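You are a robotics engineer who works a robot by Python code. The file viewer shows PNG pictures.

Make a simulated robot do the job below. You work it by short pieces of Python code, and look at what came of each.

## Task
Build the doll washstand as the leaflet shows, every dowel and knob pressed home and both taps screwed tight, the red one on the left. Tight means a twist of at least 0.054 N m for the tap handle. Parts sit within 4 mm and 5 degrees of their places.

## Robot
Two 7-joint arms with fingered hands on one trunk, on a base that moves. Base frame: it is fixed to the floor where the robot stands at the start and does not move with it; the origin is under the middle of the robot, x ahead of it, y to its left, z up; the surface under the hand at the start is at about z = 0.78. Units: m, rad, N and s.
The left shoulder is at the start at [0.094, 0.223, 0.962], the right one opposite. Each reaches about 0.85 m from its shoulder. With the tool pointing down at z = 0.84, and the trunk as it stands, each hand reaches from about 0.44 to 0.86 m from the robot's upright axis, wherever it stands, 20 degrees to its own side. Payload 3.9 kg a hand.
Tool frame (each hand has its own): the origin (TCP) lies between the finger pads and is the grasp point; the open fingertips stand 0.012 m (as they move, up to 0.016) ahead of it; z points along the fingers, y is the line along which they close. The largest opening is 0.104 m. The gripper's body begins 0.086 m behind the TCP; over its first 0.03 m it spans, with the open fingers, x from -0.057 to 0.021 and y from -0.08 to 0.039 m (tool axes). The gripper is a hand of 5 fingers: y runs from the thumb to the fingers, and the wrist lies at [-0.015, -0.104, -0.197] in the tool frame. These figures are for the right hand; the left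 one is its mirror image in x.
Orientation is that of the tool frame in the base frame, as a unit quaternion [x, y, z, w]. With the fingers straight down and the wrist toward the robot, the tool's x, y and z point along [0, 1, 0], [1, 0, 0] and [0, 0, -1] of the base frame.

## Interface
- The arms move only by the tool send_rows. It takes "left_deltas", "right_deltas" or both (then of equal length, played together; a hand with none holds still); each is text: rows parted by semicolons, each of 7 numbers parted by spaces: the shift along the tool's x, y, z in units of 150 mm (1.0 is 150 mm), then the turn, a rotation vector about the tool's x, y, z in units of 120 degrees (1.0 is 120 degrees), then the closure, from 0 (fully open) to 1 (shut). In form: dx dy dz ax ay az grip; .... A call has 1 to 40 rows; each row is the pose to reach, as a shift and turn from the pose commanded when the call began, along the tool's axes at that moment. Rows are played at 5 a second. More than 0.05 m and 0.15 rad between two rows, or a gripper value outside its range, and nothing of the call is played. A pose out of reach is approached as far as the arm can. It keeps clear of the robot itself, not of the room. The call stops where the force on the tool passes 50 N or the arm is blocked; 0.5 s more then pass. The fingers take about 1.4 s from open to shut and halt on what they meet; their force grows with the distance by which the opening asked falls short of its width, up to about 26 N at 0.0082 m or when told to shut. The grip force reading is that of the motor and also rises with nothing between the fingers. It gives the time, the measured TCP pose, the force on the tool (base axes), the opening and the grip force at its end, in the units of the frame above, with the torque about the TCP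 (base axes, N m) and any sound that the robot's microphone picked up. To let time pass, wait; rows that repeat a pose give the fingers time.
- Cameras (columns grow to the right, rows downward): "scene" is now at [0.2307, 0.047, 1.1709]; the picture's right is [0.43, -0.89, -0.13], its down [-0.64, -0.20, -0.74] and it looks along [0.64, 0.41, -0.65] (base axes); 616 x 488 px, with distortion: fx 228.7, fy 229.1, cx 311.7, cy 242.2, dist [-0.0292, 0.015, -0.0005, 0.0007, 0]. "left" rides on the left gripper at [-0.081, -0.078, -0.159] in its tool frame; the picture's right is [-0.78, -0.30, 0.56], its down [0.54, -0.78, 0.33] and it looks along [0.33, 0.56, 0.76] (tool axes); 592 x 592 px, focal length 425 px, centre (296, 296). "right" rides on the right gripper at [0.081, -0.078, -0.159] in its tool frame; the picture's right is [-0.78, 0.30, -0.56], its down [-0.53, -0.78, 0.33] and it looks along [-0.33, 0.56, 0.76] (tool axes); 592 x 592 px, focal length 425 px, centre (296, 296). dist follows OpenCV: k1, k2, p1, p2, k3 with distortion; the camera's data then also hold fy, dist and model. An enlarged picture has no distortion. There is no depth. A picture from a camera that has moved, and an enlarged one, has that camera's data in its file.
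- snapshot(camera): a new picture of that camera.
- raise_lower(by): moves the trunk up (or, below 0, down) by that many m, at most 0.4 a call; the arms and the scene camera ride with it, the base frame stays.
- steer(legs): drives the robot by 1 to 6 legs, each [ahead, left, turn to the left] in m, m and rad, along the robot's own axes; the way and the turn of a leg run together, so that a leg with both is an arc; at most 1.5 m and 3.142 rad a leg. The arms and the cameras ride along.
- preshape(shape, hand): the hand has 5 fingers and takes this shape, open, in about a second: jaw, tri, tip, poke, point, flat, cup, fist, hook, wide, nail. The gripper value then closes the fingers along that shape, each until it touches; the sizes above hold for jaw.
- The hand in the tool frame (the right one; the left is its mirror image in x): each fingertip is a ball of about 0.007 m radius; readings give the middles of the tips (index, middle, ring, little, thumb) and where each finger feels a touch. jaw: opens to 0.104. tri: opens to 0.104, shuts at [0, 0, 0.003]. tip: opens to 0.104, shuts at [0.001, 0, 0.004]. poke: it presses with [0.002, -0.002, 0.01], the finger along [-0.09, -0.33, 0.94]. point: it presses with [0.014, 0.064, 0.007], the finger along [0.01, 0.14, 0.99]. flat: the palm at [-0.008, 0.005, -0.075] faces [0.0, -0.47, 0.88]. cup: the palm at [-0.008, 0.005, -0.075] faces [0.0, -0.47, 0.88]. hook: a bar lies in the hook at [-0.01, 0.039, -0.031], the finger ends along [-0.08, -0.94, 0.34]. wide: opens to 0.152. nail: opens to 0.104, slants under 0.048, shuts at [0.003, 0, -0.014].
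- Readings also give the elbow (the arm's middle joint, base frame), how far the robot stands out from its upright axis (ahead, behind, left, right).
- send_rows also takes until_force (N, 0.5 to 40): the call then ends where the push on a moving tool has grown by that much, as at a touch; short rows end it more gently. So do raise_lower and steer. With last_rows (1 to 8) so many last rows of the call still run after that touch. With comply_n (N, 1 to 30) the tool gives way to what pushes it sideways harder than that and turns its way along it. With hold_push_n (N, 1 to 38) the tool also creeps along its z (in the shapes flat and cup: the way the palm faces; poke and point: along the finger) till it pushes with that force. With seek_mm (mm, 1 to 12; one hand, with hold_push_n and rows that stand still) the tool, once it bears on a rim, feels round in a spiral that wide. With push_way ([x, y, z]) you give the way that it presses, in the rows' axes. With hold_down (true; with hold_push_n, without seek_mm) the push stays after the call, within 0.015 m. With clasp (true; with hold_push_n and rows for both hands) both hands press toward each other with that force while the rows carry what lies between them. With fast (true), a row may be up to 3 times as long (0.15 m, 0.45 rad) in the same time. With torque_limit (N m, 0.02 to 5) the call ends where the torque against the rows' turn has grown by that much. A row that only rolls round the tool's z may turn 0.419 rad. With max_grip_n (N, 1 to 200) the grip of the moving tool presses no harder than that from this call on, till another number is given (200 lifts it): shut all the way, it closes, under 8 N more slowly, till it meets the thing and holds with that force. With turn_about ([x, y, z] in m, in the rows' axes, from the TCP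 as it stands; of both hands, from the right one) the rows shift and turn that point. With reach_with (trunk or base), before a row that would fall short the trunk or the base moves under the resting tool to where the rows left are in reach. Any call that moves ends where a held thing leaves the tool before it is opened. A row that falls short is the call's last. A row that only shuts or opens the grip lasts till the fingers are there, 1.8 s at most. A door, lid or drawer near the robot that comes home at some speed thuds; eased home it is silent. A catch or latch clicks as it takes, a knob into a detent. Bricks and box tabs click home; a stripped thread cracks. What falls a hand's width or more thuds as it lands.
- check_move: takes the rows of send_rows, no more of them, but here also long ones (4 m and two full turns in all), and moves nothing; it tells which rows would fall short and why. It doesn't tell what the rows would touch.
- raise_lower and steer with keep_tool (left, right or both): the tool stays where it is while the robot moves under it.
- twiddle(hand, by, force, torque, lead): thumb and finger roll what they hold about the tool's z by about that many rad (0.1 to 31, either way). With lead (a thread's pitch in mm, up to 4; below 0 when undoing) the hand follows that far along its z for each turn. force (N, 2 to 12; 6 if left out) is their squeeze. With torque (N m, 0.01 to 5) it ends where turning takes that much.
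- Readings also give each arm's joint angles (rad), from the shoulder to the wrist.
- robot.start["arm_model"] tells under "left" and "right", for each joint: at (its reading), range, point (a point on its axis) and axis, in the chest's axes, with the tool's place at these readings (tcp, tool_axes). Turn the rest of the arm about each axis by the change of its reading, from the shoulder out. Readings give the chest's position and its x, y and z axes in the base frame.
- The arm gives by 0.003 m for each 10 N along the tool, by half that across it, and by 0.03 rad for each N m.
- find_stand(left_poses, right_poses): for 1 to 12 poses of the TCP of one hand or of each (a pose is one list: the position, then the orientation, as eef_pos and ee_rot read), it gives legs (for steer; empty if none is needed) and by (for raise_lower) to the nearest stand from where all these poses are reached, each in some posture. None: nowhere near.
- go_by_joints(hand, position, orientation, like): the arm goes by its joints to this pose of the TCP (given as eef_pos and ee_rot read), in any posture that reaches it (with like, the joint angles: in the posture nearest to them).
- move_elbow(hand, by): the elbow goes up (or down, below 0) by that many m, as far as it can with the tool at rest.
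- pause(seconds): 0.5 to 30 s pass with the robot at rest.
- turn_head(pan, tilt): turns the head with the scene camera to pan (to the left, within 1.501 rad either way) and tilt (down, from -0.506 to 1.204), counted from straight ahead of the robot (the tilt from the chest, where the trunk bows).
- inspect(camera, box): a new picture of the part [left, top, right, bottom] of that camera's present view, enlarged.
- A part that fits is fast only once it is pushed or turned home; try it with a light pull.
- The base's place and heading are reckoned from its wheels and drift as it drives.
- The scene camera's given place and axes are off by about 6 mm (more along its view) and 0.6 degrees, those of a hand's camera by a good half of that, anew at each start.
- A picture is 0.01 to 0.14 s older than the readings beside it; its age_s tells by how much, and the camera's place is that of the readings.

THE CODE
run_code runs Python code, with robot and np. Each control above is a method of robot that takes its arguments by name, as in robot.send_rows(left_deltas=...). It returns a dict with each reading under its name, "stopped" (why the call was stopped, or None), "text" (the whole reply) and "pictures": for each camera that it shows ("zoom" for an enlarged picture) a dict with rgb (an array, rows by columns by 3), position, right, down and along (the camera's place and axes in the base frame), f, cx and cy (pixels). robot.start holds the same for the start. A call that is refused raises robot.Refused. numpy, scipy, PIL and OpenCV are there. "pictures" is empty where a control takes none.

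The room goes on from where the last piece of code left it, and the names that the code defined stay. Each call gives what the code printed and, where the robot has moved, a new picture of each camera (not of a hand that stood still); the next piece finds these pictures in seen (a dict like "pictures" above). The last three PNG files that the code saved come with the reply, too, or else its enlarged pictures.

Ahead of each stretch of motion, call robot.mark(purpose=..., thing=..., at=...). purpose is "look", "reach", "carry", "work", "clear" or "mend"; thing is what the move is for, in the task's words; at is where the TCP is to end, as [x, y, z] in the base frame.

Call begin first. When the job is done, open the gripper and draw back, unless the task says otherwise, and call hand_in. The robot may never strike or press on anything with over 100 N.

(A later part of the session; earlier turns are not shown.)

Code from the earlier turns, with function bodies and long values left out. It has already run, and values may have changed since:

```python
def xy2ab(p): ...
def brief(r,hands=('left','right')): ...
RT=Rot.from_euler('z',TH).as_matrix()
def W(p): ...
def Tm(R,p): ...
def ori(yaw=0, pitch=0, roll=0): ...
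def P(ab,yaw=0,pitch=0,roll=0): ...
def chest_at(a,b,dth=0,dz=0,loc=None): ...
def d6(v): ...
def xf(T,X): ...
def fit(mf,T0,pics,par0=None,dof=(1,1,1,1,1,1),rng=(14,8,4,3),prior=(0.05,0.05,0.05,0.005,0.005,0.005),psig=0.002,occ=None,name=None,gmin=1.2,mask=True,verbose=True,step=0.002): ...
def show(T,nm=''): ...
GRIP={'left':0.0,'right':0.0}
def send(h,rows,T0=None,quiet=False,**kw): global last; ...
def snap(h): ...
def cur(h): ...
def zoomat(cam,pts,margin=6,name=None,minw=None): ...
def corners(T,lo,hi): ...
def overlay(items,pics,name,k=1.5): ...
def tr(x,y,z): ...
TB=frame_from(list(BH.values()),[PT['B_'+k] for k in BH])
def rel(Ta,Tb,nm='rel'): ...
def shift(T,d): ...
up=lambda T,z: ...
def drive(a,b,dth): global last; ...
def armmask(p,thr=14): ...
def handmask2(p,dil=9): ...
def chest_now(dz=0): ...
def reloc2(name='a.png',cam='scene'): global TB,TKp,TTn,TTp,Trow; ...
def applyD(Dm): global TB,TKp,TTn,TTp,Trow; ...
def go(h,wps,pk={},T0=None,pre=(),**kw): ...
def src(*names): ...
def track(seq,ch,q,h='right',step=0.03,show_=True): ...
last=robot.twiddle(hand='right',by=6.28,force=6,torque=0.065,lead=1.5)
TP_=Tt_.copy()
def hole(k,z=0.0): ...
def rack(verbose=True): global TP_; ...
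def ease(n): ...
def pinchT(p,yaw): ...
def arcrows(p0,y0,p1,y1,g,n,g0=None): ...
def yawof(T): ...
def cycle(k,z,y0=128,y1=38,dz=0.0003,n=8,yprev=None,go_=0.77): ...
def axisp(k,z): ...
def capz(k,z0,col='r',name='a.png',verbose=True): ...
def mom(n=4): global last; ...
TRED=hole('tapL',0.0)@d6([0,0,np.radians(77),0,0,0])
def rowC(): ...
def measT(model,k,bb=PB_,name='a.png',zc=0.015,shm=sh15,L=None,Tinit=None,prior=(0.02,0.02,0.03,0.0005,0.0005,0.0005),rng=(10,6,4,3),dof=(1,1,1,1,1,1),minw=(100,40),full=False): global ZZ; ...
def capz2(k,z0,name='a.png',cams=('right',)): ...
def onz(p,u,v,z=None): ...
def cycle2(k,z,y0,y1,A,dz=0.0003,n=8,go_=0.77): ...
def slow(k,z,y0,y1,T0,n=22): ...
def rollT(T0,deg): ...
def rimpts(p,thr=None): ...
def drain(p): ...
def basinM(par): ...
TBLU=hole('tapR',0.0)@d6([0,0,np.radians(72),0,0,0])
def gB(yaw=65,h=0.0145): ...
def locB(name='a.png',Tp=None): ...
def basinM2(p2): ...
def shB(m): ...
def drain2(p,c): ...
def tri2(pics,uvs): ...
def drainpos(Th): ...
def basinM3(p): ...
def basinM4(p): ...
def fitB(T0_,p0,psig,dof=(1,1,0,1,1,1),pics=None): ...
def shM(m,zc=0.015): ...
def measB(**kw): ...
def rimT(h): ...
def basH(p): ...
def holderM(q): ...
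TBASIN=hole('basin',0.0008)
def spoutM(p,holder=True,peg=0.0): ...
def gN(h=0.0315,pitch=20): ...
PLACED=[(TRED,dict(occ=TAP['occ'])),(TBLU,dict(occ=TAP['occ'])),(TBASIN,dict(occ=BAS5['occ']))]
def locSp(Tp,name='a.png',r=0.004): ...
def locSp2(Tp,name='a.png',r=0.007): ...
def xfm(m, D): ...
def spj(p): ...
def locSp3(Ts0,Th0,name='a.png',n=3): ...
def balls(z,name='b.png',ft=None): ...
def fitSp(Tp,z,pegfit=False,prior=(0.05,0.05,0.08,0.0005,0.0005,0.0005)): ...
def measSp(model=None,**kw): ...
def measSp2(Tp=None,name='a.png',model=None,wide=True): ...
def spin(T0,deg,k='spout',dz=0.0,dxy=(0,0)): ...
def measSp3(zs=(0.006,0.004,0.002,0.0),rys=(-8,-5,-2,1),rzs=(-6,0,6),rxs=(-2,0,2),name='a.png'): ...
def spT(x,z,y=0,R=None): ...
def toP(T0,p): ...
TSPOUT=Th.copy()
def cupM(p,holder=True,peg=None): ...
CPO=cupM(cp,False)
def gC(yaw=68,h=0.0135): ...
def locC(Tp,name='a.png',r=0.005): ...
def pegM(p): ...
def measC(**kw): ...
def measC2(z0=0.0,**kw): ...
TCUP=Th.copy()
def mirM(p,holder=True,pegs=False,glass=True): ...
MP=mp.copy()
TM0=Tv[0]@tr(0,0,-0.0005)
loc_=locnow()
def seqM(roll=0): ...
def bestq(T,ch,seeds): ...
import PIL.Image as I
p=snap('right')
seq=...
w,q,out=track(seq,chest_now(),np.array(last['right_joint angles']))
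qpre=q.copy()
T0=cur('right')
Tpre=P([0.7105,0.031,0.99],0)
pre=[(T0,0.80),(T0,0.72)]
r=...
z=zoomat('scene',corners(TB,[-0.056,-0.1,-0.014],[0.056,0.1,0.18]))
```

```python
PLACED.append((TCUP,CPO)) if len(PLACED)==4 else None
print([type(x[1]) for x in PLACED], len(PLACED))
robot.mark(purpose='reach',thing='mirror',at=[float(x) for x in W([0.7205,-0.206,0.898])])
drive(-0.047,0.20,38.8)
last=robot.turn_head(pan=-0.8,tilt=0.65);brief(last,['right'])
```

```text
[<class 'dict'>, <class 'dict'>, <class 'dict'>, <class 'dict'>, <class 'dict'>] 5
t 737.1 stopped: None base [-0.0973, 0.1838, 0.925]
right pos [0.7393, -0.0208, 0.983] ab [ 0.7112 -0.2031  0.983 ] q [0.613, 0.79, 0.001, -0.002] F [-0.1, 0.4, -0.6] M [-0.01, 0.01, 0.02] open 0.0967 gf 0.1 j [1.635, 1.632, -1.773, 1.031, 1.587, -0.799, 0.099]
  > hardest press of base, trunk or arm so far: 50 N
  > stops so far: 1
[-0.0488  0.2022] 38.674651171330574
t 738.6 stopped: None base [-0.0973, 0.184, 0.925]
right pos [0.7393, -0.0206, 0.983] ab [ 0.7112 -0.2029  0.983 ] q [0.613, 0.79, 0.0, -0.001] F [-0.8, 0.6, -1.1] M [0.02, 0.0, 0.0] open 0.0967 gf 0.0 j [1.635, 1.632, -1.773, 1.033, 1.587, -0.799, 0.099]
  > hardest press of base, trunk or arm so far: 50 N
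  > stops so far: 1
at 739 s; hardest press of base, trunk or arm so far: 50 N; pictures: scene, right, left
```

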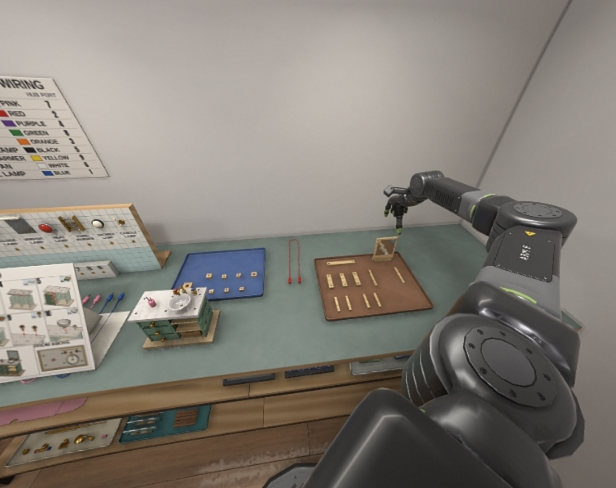

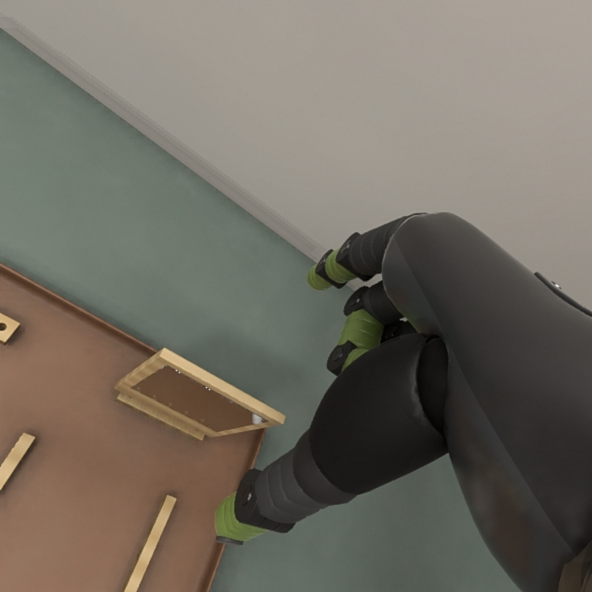

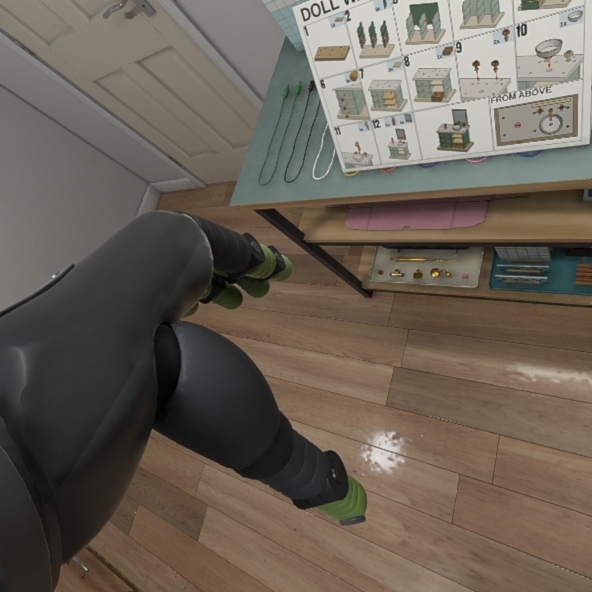

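```python
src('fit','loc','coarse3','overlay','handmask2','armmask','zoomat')
Dm=reloc2('a.png')
```

```text
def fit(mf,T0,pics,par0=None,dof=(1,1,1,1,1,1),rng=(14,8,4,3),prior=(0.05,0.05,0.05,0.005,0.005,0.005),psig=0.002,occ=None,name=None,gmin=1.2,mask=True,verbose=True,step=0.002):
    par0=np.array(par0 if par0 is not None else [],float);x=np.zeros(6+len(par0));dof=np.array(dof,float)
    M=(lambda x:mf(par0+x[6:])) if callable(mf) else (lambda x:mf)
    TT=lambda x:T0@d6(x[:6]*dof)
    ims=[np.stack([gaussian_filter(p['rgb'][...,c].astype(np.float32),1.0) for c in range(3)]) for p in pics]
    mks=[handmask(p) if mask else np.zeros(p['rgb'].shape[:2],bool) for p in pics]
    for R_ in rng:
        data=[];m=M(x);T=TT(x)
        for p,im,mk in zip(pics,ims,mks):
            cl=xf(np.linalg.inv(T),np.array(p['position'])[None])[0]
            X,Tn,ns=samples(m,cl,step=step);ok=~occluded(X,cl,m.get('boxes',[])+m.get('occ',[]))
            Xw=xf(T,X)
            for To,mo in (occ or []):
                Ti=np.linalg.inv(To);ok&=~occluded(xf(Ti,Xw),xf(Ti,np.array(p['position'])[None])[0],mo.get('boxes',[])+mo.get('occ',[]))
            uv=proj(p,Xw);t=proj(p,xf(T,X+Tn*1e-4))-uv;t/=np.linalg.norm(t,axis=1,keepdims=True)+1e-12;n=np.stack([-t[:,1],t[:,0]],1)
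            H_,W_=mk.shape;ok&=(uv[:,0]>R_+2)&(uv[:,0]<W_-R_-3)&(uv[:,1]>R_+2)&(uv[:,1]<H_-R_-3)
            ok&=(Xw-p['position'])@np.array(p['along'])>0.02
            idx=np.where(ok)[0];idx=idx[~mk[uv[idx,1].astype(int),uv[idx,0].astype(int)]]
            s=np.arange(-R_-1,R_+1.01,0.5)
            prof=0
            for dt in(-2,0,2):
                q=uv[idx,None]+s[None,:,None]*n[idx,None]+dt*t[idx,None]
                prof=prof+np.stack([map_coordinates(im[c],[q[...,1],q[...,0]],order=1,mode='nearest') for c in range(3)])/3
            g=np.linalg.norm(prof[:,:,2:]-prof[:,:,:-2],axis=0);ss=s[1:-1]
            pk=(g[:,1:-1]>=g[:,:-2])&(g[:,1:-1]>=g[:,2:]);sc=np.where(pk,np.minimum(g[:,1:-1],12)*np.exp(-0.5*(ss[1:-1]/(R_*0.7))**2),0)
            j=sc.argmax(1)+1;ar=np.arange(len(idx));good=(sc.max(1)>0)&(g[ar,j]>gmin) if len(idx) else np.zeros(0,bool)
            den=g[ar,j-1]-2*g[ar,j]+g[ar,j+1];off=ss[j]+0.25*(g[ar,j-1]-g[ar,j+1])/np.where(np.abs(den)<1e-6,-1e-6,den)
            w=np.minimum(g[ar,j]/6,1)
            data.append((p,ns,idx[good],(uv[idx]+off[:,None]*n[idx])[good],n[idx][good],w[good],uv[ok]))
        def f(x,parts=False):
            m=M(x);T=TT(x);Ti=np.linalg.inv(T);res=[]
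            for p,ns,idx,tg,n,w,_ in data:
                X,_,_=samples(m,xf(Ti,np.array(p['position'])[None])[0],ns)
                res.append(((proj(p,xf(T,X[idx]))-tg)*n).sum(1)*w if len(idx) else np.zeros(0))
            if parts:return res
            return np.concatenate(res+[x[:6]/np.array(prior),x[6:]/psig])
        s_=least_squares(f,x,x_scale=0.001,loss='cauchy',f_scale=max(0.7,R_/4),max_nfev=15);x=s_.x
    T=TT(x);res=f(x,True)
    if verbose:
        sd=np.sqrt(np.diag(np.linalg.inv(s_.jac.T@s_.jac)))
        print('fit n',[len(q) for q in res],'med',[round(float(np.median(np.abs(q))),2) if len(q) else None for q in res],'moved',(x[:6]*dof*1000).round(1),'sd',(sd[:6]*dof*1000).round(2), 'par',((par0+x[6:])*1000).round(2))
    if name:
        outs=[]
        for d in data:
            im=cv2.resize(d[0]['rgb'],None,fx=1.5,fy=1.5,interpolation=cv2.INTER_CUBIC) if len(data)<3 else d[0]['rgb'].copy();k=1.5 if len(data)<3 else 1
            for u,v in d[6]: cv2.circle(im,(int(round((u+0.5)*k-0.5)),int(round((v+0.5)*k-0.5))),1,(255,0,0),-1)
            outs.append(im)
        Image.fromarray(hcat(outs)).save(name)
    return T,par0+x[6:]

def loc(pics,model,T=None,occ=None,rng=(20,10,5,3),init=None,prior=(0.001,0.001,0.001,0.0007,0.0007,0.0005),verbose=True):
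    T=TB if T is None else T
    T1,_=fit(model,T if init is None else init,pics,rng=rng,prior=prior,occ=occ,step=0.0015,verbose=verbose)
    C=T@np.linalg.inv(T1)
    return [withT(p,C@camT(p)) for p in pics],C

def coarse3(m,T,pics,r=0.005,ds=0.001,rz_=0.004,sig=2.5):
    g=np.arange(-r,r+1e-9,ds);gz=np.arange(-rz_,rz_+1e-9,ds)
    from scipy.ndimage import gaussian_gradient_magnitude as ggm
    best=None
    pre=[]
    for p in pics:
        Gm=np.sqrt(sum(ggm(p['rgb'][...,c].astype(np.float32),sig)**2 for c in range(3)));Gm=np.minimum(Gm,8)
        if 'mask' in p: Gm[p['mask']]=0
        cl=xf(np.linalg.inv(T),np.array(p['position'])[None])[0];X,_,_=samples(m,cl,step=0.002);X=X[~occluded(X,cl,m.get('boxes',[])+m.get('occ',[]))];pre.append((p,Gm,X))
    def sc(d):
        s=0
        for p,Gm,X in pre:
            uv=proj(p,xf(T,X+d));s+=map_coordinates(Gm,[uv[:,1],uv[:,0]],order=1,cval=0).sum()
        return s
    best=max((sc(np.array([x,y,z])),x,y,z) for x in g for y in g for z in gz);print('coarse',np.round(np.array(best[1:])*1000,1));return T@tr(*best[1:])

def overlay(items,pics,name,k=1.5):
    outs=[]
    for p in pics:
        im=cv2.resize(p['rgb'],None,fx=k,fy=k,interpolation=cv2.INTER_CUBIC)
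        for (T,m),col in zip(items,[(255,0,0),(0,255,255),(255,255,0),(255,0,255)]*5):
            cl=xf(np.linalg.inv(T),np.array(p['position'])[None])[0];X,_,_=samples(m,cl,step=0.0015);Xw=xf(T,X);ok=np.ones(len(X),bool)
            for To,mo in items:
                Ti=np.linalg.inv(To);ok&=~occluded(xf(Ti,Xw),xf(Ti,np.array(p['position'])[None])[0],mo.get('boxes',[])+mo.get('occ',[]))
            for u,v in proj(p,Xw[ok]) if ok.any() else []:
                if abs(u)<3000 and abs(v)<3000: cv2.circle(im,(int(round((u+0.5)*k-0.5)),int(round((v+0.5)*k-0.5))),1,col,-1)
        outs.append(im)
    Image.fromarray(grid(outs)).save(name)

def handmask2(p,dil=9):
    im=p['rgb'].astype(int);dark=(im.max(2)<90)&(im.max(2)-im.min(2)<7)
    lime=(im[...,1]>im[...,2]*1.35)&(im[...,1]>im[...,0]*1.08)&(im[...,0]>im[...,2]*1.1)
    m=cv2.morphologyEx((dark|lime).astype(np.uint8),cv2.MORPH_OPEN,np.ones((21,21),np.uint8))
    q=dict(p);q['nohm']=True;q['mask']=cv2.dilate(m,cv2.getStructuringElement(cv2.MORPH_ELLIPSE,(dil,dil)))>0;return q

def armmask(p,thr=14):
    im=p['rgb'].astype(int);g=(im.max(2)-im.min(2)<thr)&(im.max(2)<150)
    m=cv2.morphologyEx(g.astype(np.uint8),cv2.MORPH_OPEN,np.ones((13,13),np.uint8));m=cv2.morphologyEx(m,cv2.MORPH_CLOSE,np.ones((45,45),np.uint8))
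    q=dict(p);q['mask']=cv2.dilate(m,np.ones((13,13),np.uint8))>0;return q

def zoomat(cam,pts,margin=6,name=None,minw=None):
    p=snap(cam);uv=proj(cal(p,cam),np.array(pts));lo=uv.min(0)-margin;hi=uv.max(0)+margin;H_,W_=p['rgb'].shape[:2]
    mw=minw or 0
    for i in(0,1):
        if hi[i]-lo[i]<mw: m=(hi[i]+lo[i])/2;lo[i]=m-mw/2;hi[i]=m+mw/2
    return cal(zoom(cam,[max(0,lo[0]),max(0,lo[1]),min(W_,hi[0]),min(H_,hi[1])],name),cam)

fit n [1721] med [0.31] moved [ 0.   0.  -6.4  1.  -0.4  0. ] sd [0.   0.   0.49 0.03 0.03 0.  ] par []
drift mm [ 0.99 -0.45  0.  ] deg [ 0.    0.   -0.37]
at 741 s; hardest press of base, trunk or arm so far: 50 N; pictures: a.png
```

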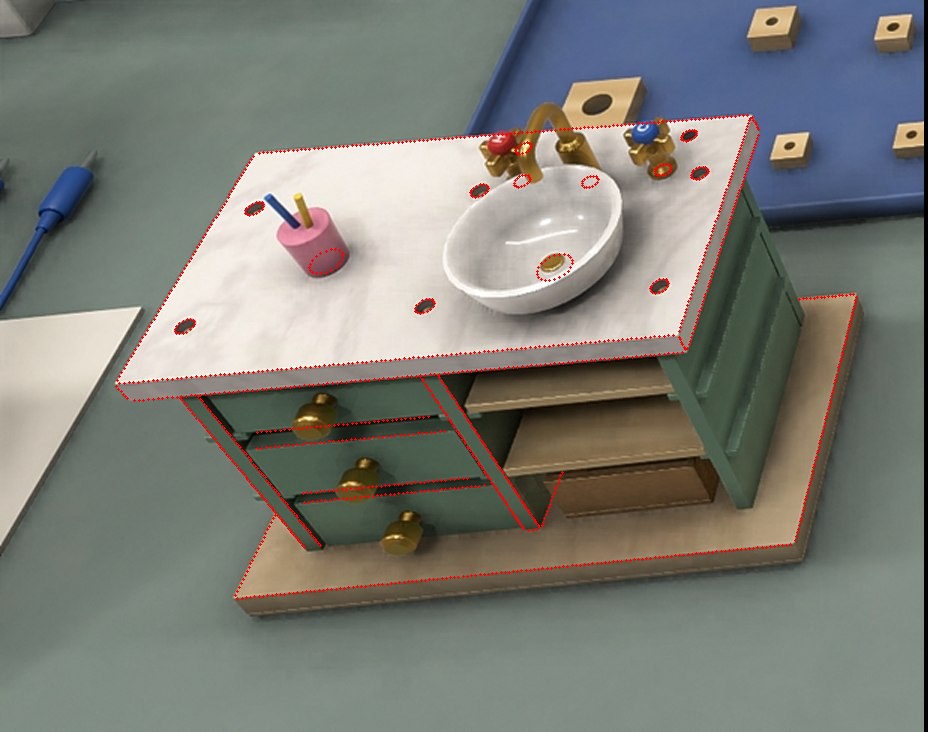

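```python
applyD(Dm);TP_=Dm@TP_;PLACED=[(Dm@T,m) for T,m in PLACED];TCUP=Dm@TCUP;TSPOUT=Dm@TSPOUT;TBASIN=Dm@TBASIN;TRED=Dm@TRED;TBLU=Dm@TBLU
rack()
last=robot.preshape(shape='tri',hand='right');GRIP['right']=0.0;brief(last,['right']);print(last['text'])
MM=mirM(MP)
bbM=([-0.015,-0.05,-0.014],[0.015,0.05,0.115])
zs=armmask(zoomat('scene',corners(TM0,*bbM),margin=8));zw=handmask2(zoomat('right',corners(TM0,*bbM),margin=20),9)
overlay([(TM0,MM)],[zs,zw],'a.png')
```

```text
base mm [0.22 0.34 0.  ] deg [0.   0.   0.05]
top on base mm [-0.29 -0.4   0.  ] deg [ 0.    0.   -0.14]
t 746.1 stopped: None base [-0.0973, 0.1839, 0.925]
right pos [0.7394, -0.0207, 0.983] ab [ 0.7113 -0.203   0.983 ] q [0.613, 0.79, 0.0, -0.001] F [0.3, -0.1, 0.8] M [0.02, -0.03, 0.02] open 0.0995 gf 0.1 j [1.635, 1.632, -1.773, 1.031, 1.587, -0.799, 0.099]
  > hardest press of base, trunk or arm so far: 50 N
  > stops so far: 1
clock: 746.1
left_eef_pos: [-0.2565, 0.7648, 1.2603]
left_ee_rot: [0.317, 0.948, -0.002, 0.001]
left_contact_force: [0.3, 0.4, -0.4]
left_moment: [0.01, 0.02, -0.02]
left_opening: 0.1036
left_grasp_force: 0.0
left_shape: jaw
left_fingertips: [[-0.0068, 0.0585, 0.0033], [0.0107, 0.0591, 0.0039], [0.0288, 0.0603, 0.0005], [0.0436, 0.0578, -0.0196], [0.001, -0.0597, 0.0013]]
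left_joint angles: [0.312, 1.829, 0.239, 1.735, 1.799, -1.424, 0.223]
left_elbow: [-0.5284, 0.5108, 1.3131]
right_eef_pos: [0.7394, -0.0207, 0.983]
right_ee_rot: [0.613, 0.79, 0.0, -0.001]
right_contact_force: [0.3, -0.1, 0.8]
right_moment: [0.02, -0.03, 0.02]
right_opening: 0.0995
right_grasp_force: 0.1
right_shape: tri
right_fingertips: [[0.0094, 0.0581, 0.0032], [-0.0102, 0.0544, 0.0043], [-0.0252, -0.0063, -0.0554], [-0.0358, -0.0084, -0.0625], [-0.0002, -0.0604, 0.0011]]
right_joint angles: [1.635, 1.632, -1.773, 1.031, 1.587, -0.799, 0.099]
right_elbow: [0.3512, -0.137, 1.2194]
trunk travel left (down, up): [-0.337, 0.054]
robot x, y, heading: [-0.0973, 0.1839, 0.925]
stands out: [0.446, 0.344, 0.604, 0.855]
chest position: [-0.1128, 0.1611, 1.223]
chest axes: [[0.5998, 0.8001, -0.0111], [-0.8001, 0.5999, 0.0008], [0.0073, 0.0084, 0.9999]]
head pan, tilt: [-0.799, 0.649]
hardest press of base, trunk or arm so far: 50 N
stops so far: 1
at 746 s; hardest press of base, trunk or arm so far: 50 N; pictures: scene, a.png
```

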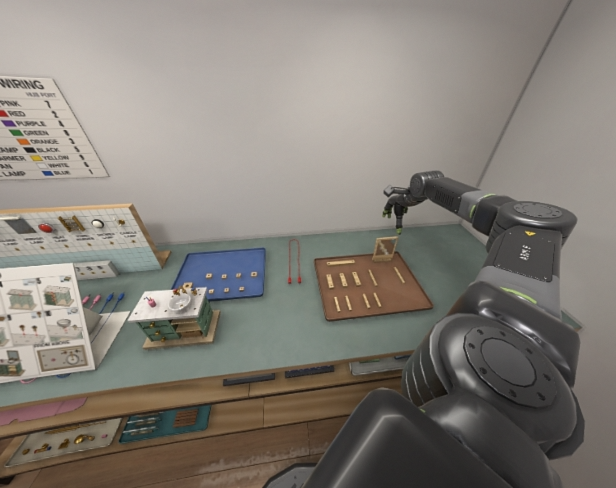

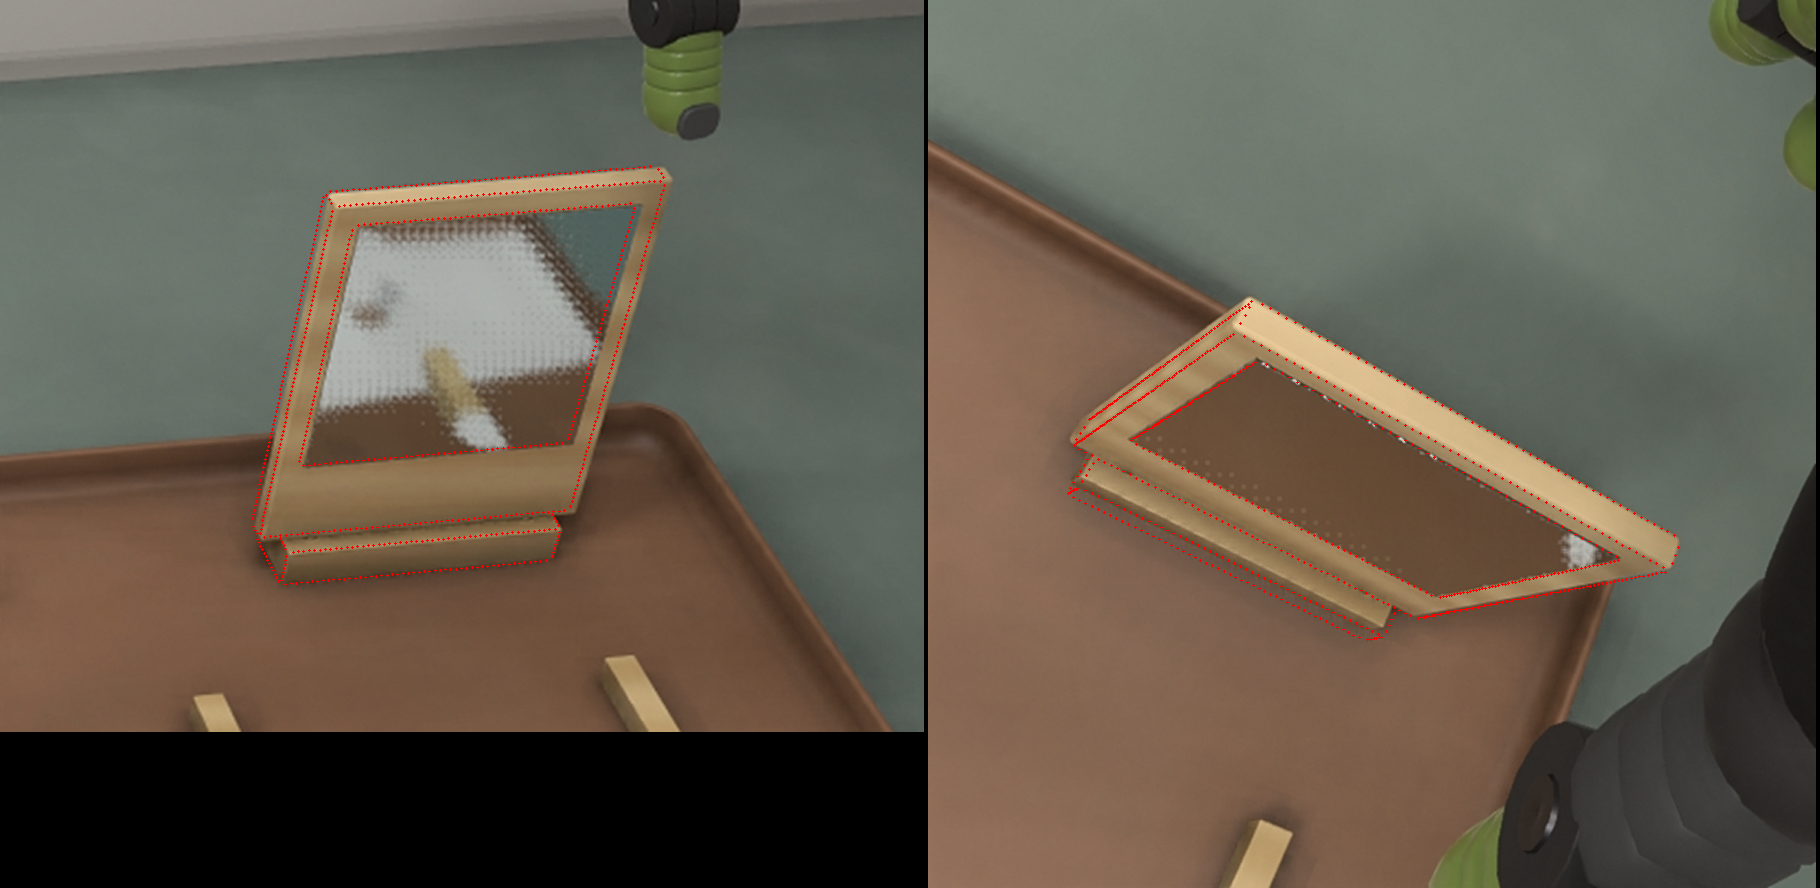

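```python
def mir2(p):
    w,h,t,gw,g0,g1,hw,hd,ht,gap=p
    m=mirM([w,h,t,gw,g0,g1,hw,hd,ht],holder=False)
    m['boxes'].append(([-hd/2,-hw/2,-ht],[hd/2,hw/2,-gap]));return m
par=list(MP[:6])+[0.0745,0.0145,0.013,0.003]
Tw,pw=fit(mir2,TM0,[zw],par0=par,rng=(10,6,4,3),prior=(0.02,0.02,0.02,0.004,0.004,0.004),psig=0.0007,step=0.001)
Ts,ps=fit(mir2,TM0,[zs],par0=par,rng=(10,6,4,3),prior=(0.02,0.02,0.02,0.004,0.004,0.004),psig=0.0007,step=0.001)
Tb,pb=fit(mir2,TM0,[zs,zw],par0=par,rng=(10,6,4,3),prior=(0.02,0.02,0.02,0.004,0.004,0.004),psig=0.001,step=0.001)
for T in(Tw,Ts,Tb): rel(TM0,T)
overlay([(Tb,mir2(pb))],[zs,zw],'a.png')
z=zoomat('scene',corners(TM0,[-0.012,-0.045,-0.014],[0.012,0.045,0.02]),margin=3);I.fromarray(z['rgb']).resize((1400,int(1400*z['rgb'].shape[0]/z['rgb'].shape[1])),I.LANCZOS).save('b.png')
```

```text
fit n [1080] med [0.25] moved [ 5.8  0.3  1.3 -0.   1.1  0.7] sd [1.42 1.56 0.74 0.44 0.44 1.72] par [ 86.89 109.79   5.84  73.77  23.89 103.64  75.37  16.04   0.25   0.26]
fit n [840] med [0.24] moved [ 8.4 -3.4  9.4 -2.9  0.3  1.6] sd [3.77 6.56 4.36 3.05 1.78 2.92] par [ 87.91 110.09   4.97  73.95  24.42 103.94  76.    15.81  11.01   1.42]
fit n [595, 1101] med [0.26, 0.39] moved [ 3.8 -0.9  1.8  0.7  0.4 -3.1] sd [0.92 0.81 0.74 0.08 0.07 0.12] par [ 87.63 112.1    5.9   74.38  26.05 105.93  75.13  15.85   9.85   0.18]
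rel mm [-0.05  1.14  0.72] deg [0.33 0.01 0.07]
rel mm [-2.93  0.27  1.55] deg [ 0.48 -0.2   0.54]
rel mm [ 0.65  0.41 -3.14] deg [ 0.22 -0.05  0.1 ]
at 746 s; hardest press of base, trunk or arm so far: 50 N; pictures: a.png, b.png
```

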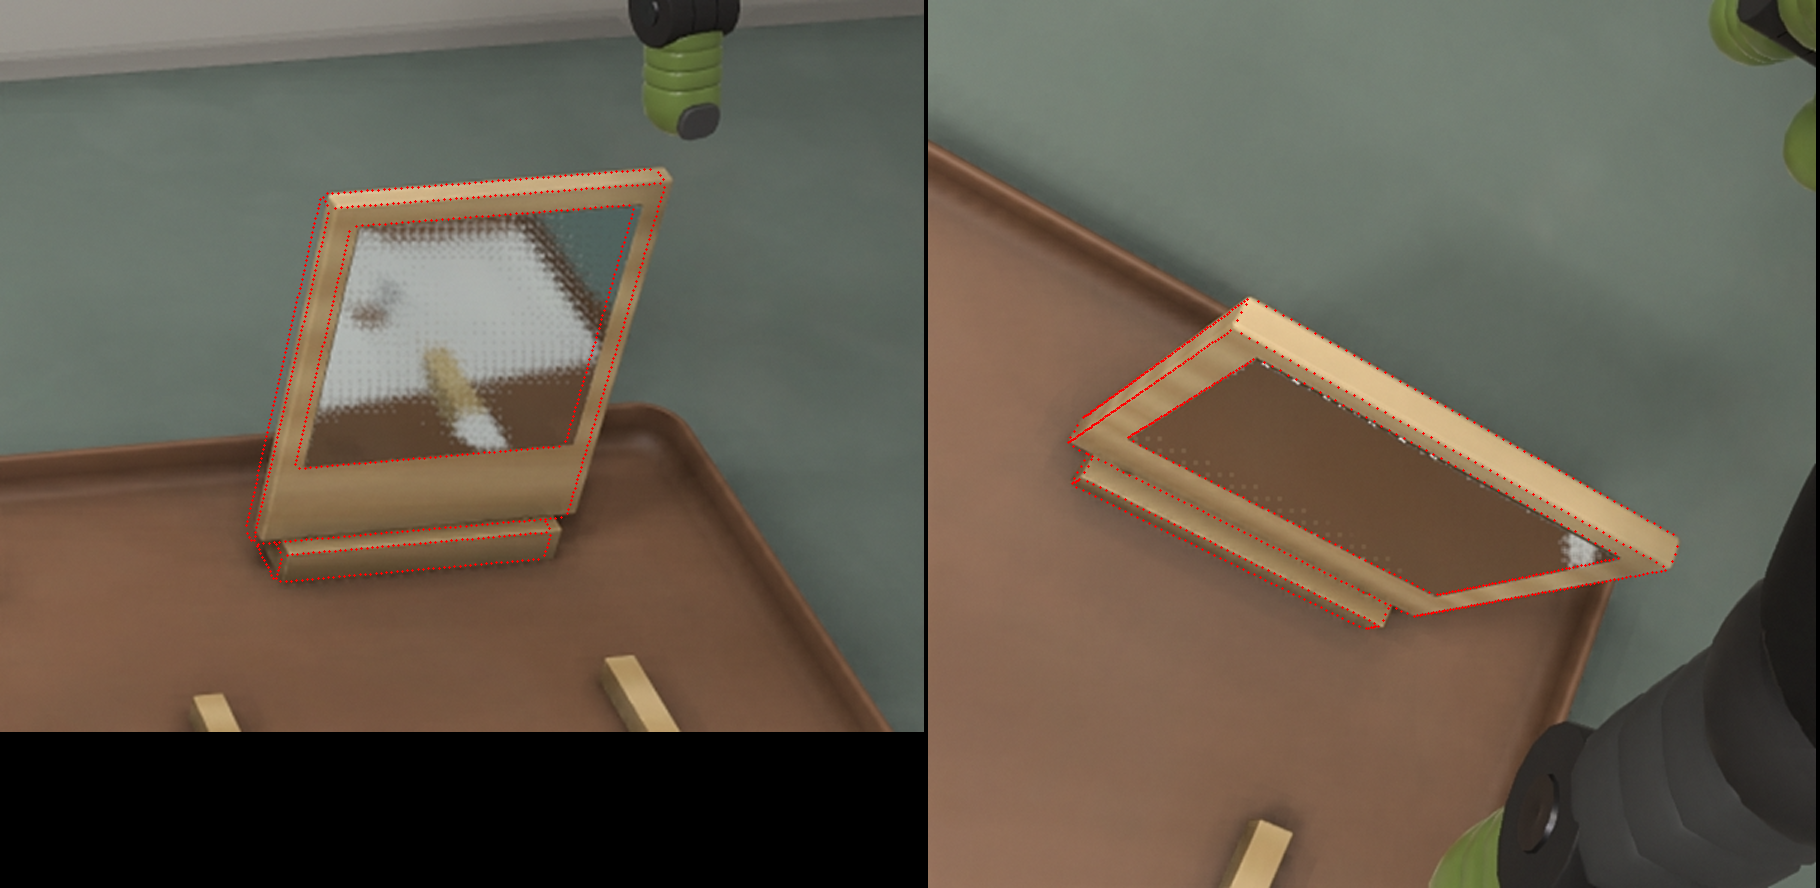

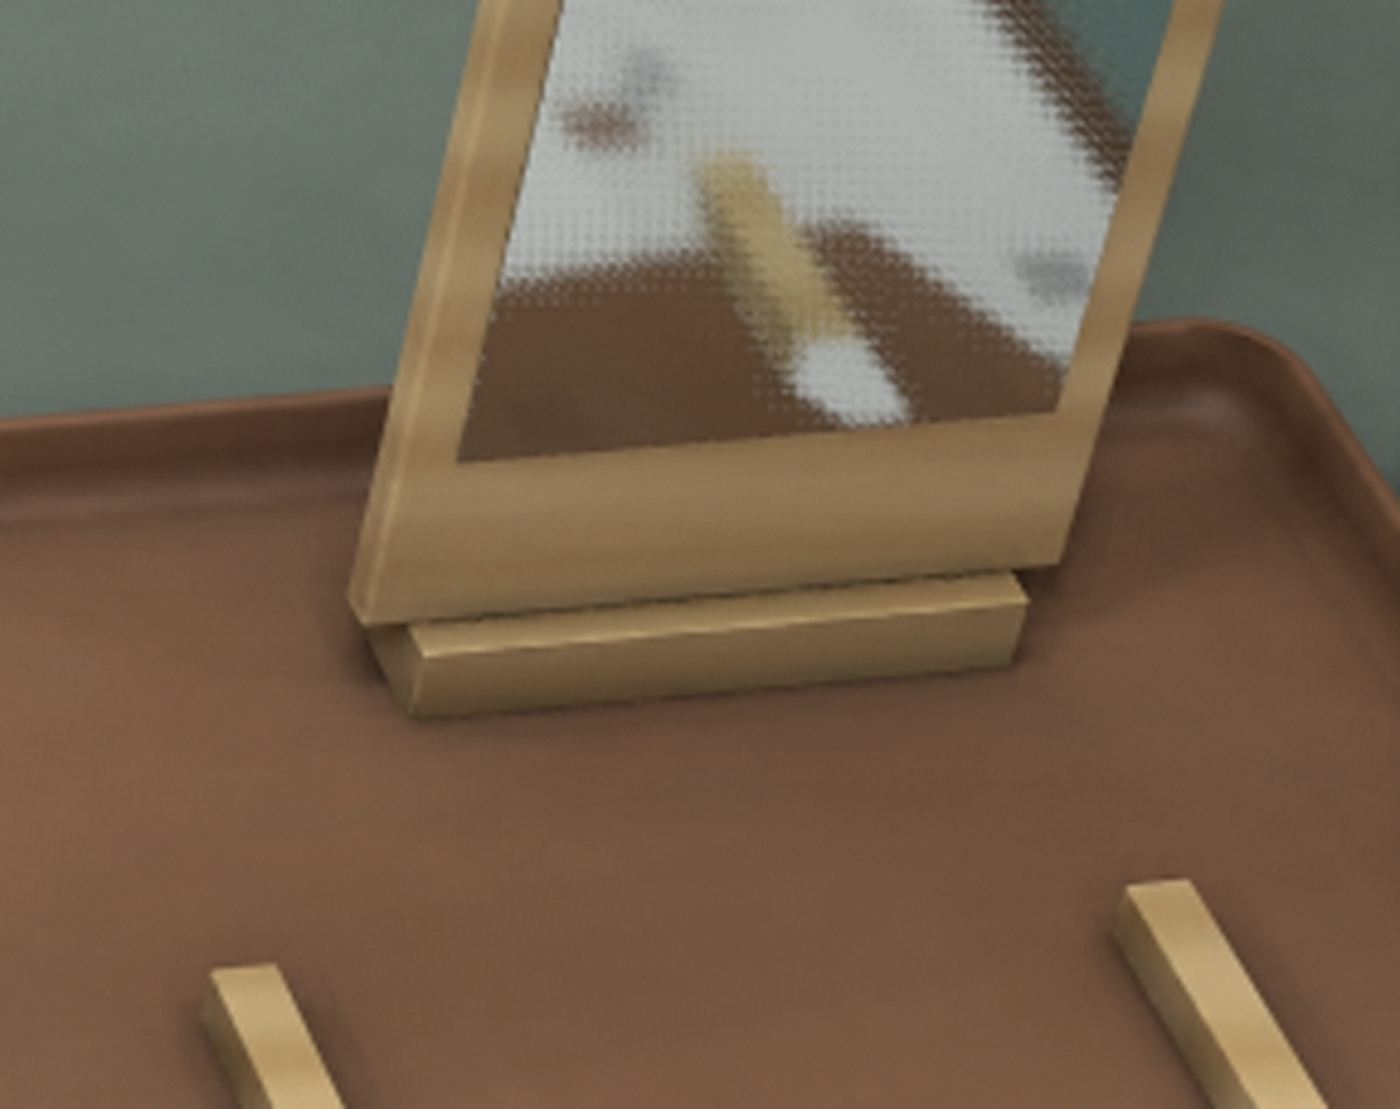

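```python
MP=[0.087,0.110,0.006,0.074,0.024,0.1037,0.075,0.016,0.011];MM=mirM(MP);MF=mirM(MP,holder=False)
TM1,_=fit(MM,Tw,[zw],rng=(6,4,3),prior=(0.01,0.01,0.02,0.004,0.004,0.002),step=0.001);rel(TM0,TM1);show(TM1,'mirror')
def gM(T,depth=0.009):
    Tg=Tm(ori(yawof_obj(T)),xf(T,np.array([[0,0,0.110-depth]]))[0]);return Tg
def yawof_obj(T):
    v=RT.T@T[:3,0];return np.degrees(np.arctan2(v[1],v[0]))
Tg=gM(TM1);print(xy2ab(Tg[:3,3]),yawof_obj(TM1))
robot.mark(purpose='reach',thing='mirror',at=[float(x) for x in Tg[:3,3]])
r=go('right',[(up(Tg,0.03),0.5,0.025),(Tg,0.68,0.012)],pk=dict(blend=0.015))
zw=handmask2(zoomat('right',corners(TM1,*bbM),margin=10),9);overlay([(TM1,MM)],[zw],'a.png')
```

```text
fit n [1099] med [0.38] moved [-0.2  0.4  0.4  0.2 -0.2 -0.7] sd [0.8  0.45 0.72 0.06 0.08 0.27] par []
rel mm [ 0.15  0.95 -0.  ] deg [0.32 0.04 0.1 ]
mirror ab [ 0.7207 -0.205   0.7975] rpy [0.32 0.04 0.11]
[ 0.7208 -0.2056  0.8985] 0.11490396763842521
elbow z 1.22 1.22 1.21 1.21 1.21 | least margin 0.60 j3
t 748.0 stopped: None base [-0.0973, 0.1839, 0.925]
right pos [0.7488, -0.0223, 0.8998] ab [ 0.72   -0.2069  0.8998] q [0.613, 0.79, 0.0, -0.001] F [0.4, 0.0, 0.3] M [-0.02, 0.02, 0.02] open 0.0356 gf 5.0 j [1.408, 1.503, -1.927, 0.862, 1.969, -0.525, -0.063]
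  > right joints allow a turn about the tool's z of: [0.0, 0.0]
  > hardest press of base, trunk or arm so far: 50 N
  > stops so far: 1
   rows 7 err mm [ 0.3 -0.4 -0. ] mrad [2. 2. 1.]
elbow [ 0.3354 -0.1924  1.2071]
at 748 s; hardest press of base, trunk or arm so far: 50 N; pictures: scene, right, a.png
```

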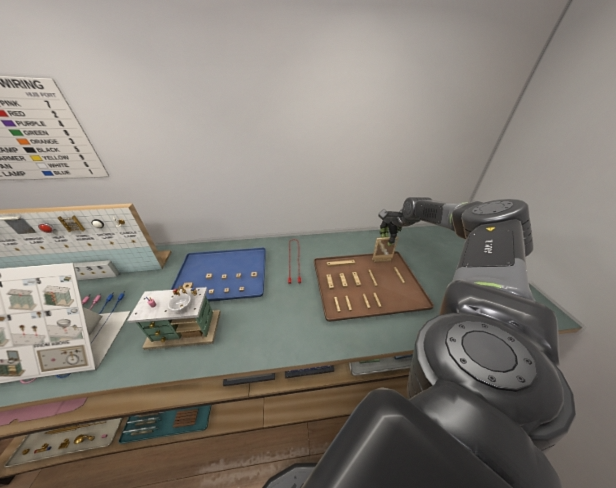

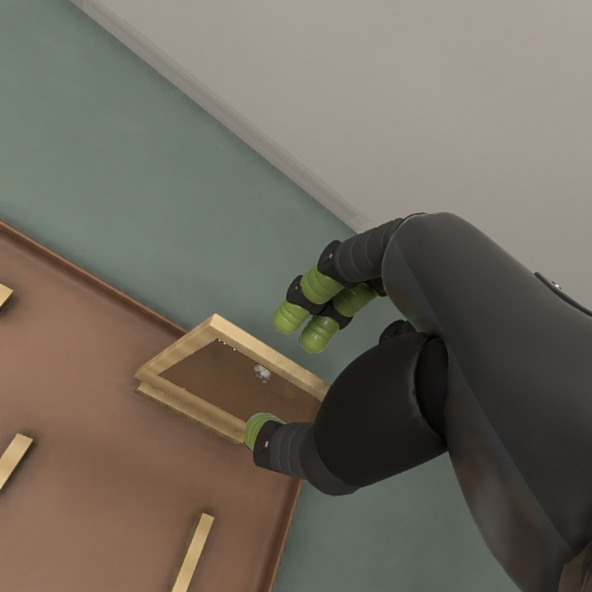

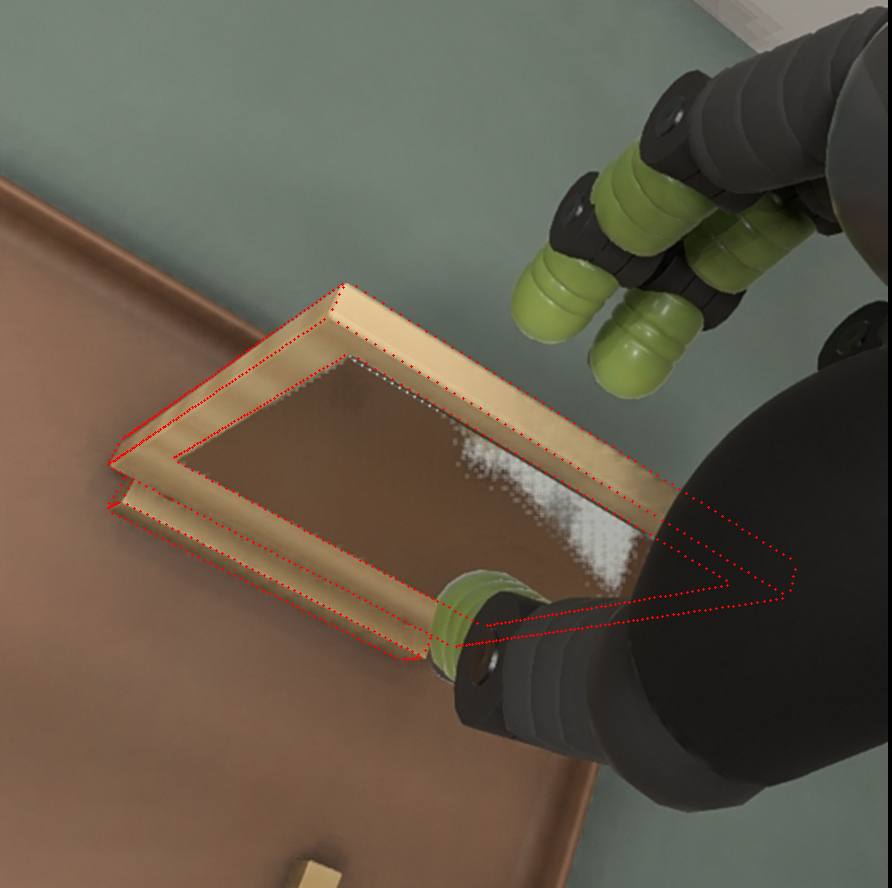

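```python
TM2,_=fit(MM,TM1,[zw],rng=(6,4,3),prior=(0.005,0.005,0.02,0.003,0.003,0.001),step=0.001);rel(TM1,TM2)
T0=cur('right');print('balls in mirror frame',(xf(np.linalg.inv(TM2)@T0,np.array(last['right_fingertips']))*1000).round(1).tolist());print('tcp',(xf(np.linalg.inv(TM2),T0[:3,3][None])*1000).round(1))
```

```text
fit n [849] med [0.5] moved [-0.4  1.7  3.1  0.2 -0.6 -0.8] sd [0.86 1.12 1.12 0.13 0.1  0.5 ] par []
rel mm [ 0.17 -0.62 -0.8 ] deg [-0.02  0.1   0.18]
balls in mirror frame [[24.3, 8.1, 97.7], [23.8, -9.3, 98.0], [-6.5, -24.8, 157.3], [-8.6, -35.4, 164.4], [-24.6, 0.3, 99.3]]
tcp [[ -0.    0.1 101.8]]
at 748 s; hardest press of base, trunk or arm so far: 50 N; pictures: none, as the robot has not moved
```

```python
T0=cur('right')
r=send('right',[(T0,1.0)]*3,T0,max_grip_n=9);print(r['right_fingertips'])
zw=handmask2(zoomat('right',corners(TM2,*bbM),margin=10),9)
TM3,_=fit(MF,TM2,[zw],rng=(10,6,4,3),prior=(0.02,0.03,0.02,0.002,0.002,0.0007),step=0.001);rel(TM2,TM3)
overlay([(TM3,MM)],[zw],'a.png');print('balls in mirror frame',(xf(np.linalg.inv(TM3)@cur('right'),np.array(last['right_fingertips']))*1000).round(1).tolist())
```

```text
t 750.2 stopped: None base [-0.0973, 0.1839, 0.925]
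right pos [0.7486, -0.0223, 0.9] ab [ 0.7198 -0.2068  0.9   ] q [0.613, 0.79, 0.0, -0.001] F [-0.6, 0.9, 0.5] M [0.01, -0.04, 0.01] open 0.0025 gf 9.2 j [1.408, 1.503, -1.927, 0.862, 1.967, -0.525, -0.063]
  > left_mean force: [0.14, -0.03, 0.08]
  > right_mean force: [0.22, -0.05, 0.21]
  > right_touch: [[0.0088, -0.0001, 0.0043], [-0.0086, 0.0006, 0.0043], -, -, [0.0002, -0.0055, 0.0033]]
  > right joints allow a turn about the tool's z of: [0.0, 0.0]
  > hardest press of base, trunk or arm so far: 50 N
  > stops so far: 1
[[0.0093, 0.005, 0.0046], [-0.0096, 0.0051, 0.0041], [-0.0249, -0.0067, -0.0618], [-0.0353, -0.0068, -0.0674], [-0.0004, -0.0111, 0.0034]]
fit n [583] med [0.55] moved [16.7 -0.  -6.2 -1.9  1.3  4.2] sd [1.24 1.45 1.85 0.15 0.13 0.62] par []
rel mm [-1.86  1.3   4.23] deg [ 0.96  0.   -0.35]
balls in mirror frame [[6.7, 9.8, 93.0], [6.9, -9.1, 93.9], [-5.0, -23.1, 160.1], [-5.1, -33.4, 165.9], [-9.4, 0.1, 94.4]]
at 750 s; hardest press of base, trunk or arm so far: 50 N; pictures: scene, right, a.png
```

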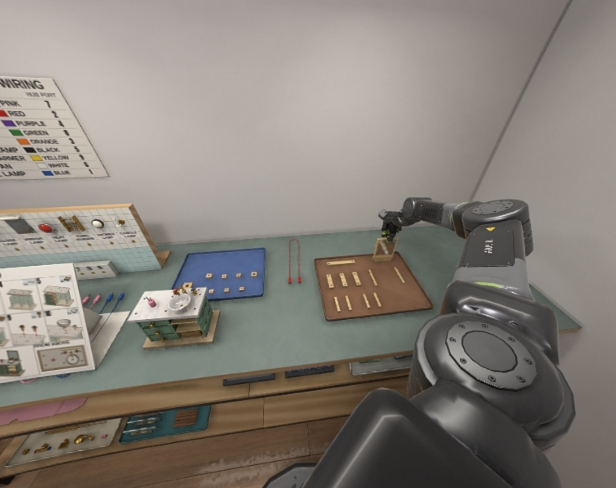

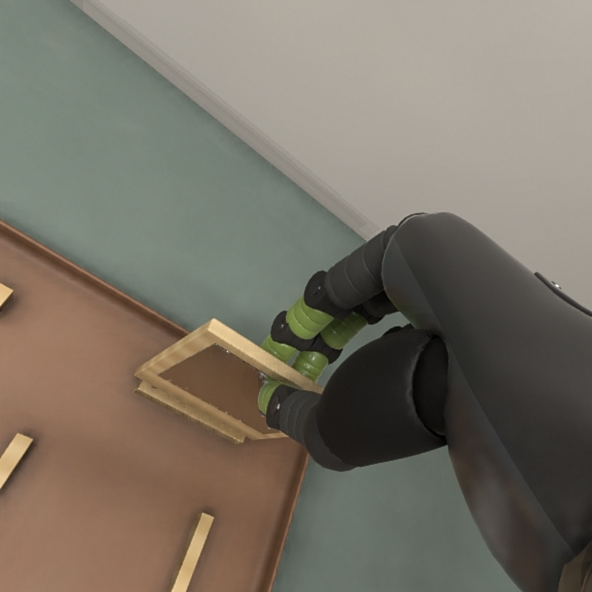

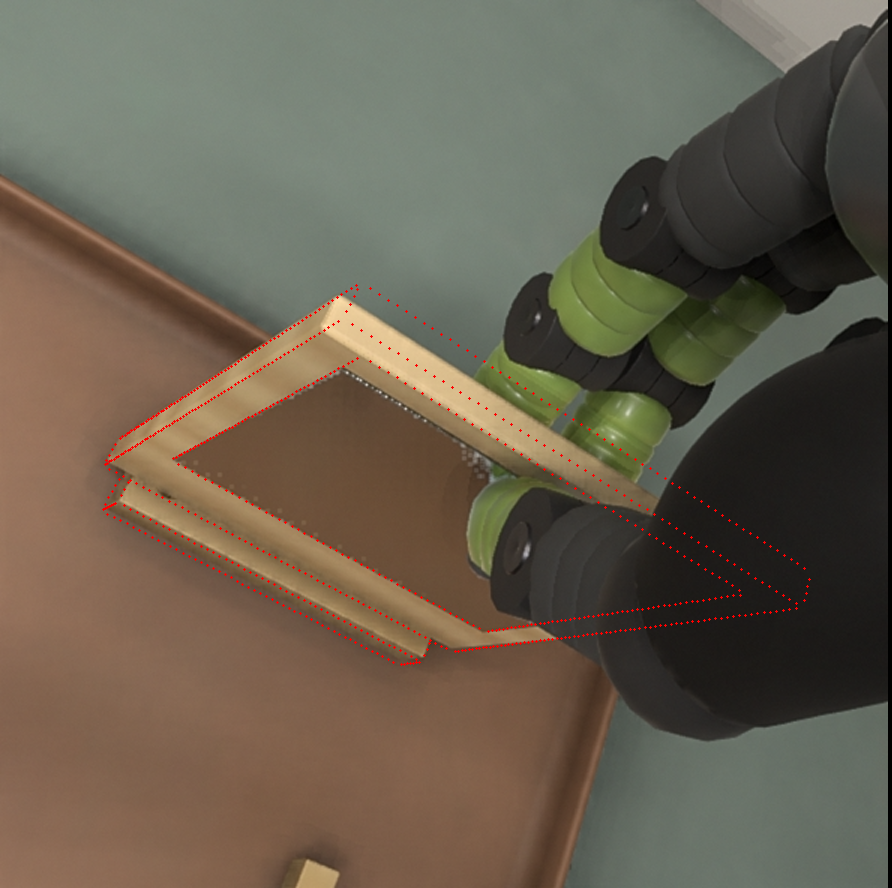

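```python
TM3,_=fit(MF,TM2@d6(np.array([0,-0.03,0,0,0,0])),[zw],rng=(6,4,3),prior=(0.004,0.03,0.02,0.0004,0.0004,0.0004),step=0.001);rel(TM2,TM3)
T0=cur('right');print('balls',(xf(np.linalg.inv(TM3)@T0,np.array(last['right_fingertips']))*1000).round(1).tolist())
Tplace=hole('mirL',0).copy();Tplace[:3,3]=0.5*(hole('mirL',0)[:3,3]+hole('mirR',0)[:3,3]);show(Tplace,'place')
robot.mark(purpose='carry',thing='mirror',at=[float(x) for x in Tplace[:3,3]+np.array([0,0,0.102])])
T1=shift(T0,W([0.0028,0,0.0008]))
rows=[(T1,1.0),(up(T1,0.003),1.0),(up(T1,0.007),1.0),(up(T1,0.012),1.0),(up(T1,0.019),1.0),(up(T1,0.027),1.0),(up(T1,0.033),1.0)]
r=send('right',rows,T0,until_force=5);print(r['right_fingertips'])
Gp=np.linalg.inv(T1)@TM2@tr(0,0,0.0008)
Th=cur('right')@Gp
zw=handmask2(zoomat('right',corners(Th,*bbM),margin=10),9);zs=armmask(zoomat('scene',corners(Th,[-0.015,-0.05,-0.05],[0.015,0.05,0.115]),margin=5))
overlay([(Th,mirM(MP,holder=False,pegs=0.008))],[zs,zw],'a.png')
```

```text
fit n [680] med [0.49] moved [  1.    0.8 -15.4  -0.    0.2   0.6] sd [0.97 0.93 1.1  0.1  0.12 0.41] par []
rel mm [-0.06  0.19  0.64] deg [ 0.08 -1.67 -0.88]
balls [[7.6, 9.5, 96.6], [8.0, -9.4, 97.1], [-1.8, -24.5, 163.4], [-1.6, -34.9, 169.1], [-8.3, -0.4, 98.3]]
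place ab [0.5307 0.4929 0.9161] rpy [ 0.    0.   -1.39]
t 752.2 stopped: None base [-0.0973, 0.1839, 0.925]
right pos [0.7516, -0.0199, 0.9332] ab [ 0.7233 -0.2052  0.9332] q [0.613, 0.79, 0.001, -0.002] F [-0.7, -0.4, -0.7] M [0.0, -0.03, 0.03] open 0.0025 gf 9.1 j [1.491, 1.543, -1.857, 0.904, 1.81, -0.632, 0.003]
  > right_touch: [[0.0089, 0.0004, 0.0044], [-0.0089, -0.0008, 0.0044], -, -, [-0.0005, -0.006, 0.0029]]
  > right joints allow a turn about the tool's z of: [1.571, 0.0]
  > hardest press of base, trunk or arm so far: 50 N
  > stops so far: 1
[[0.0096, 0.0057, 0.0046], [-0.0096, 0.0051, 0.0041], [-0.0244, -0.0037, -0.0653], [-0.037, -0.0061, -0.0698], [-0.0004, -0.0111, 0.0034]]
at 752 s; hardest press of base, trunk or arm so far: 50 N; pictures: scene, right, a.png
```

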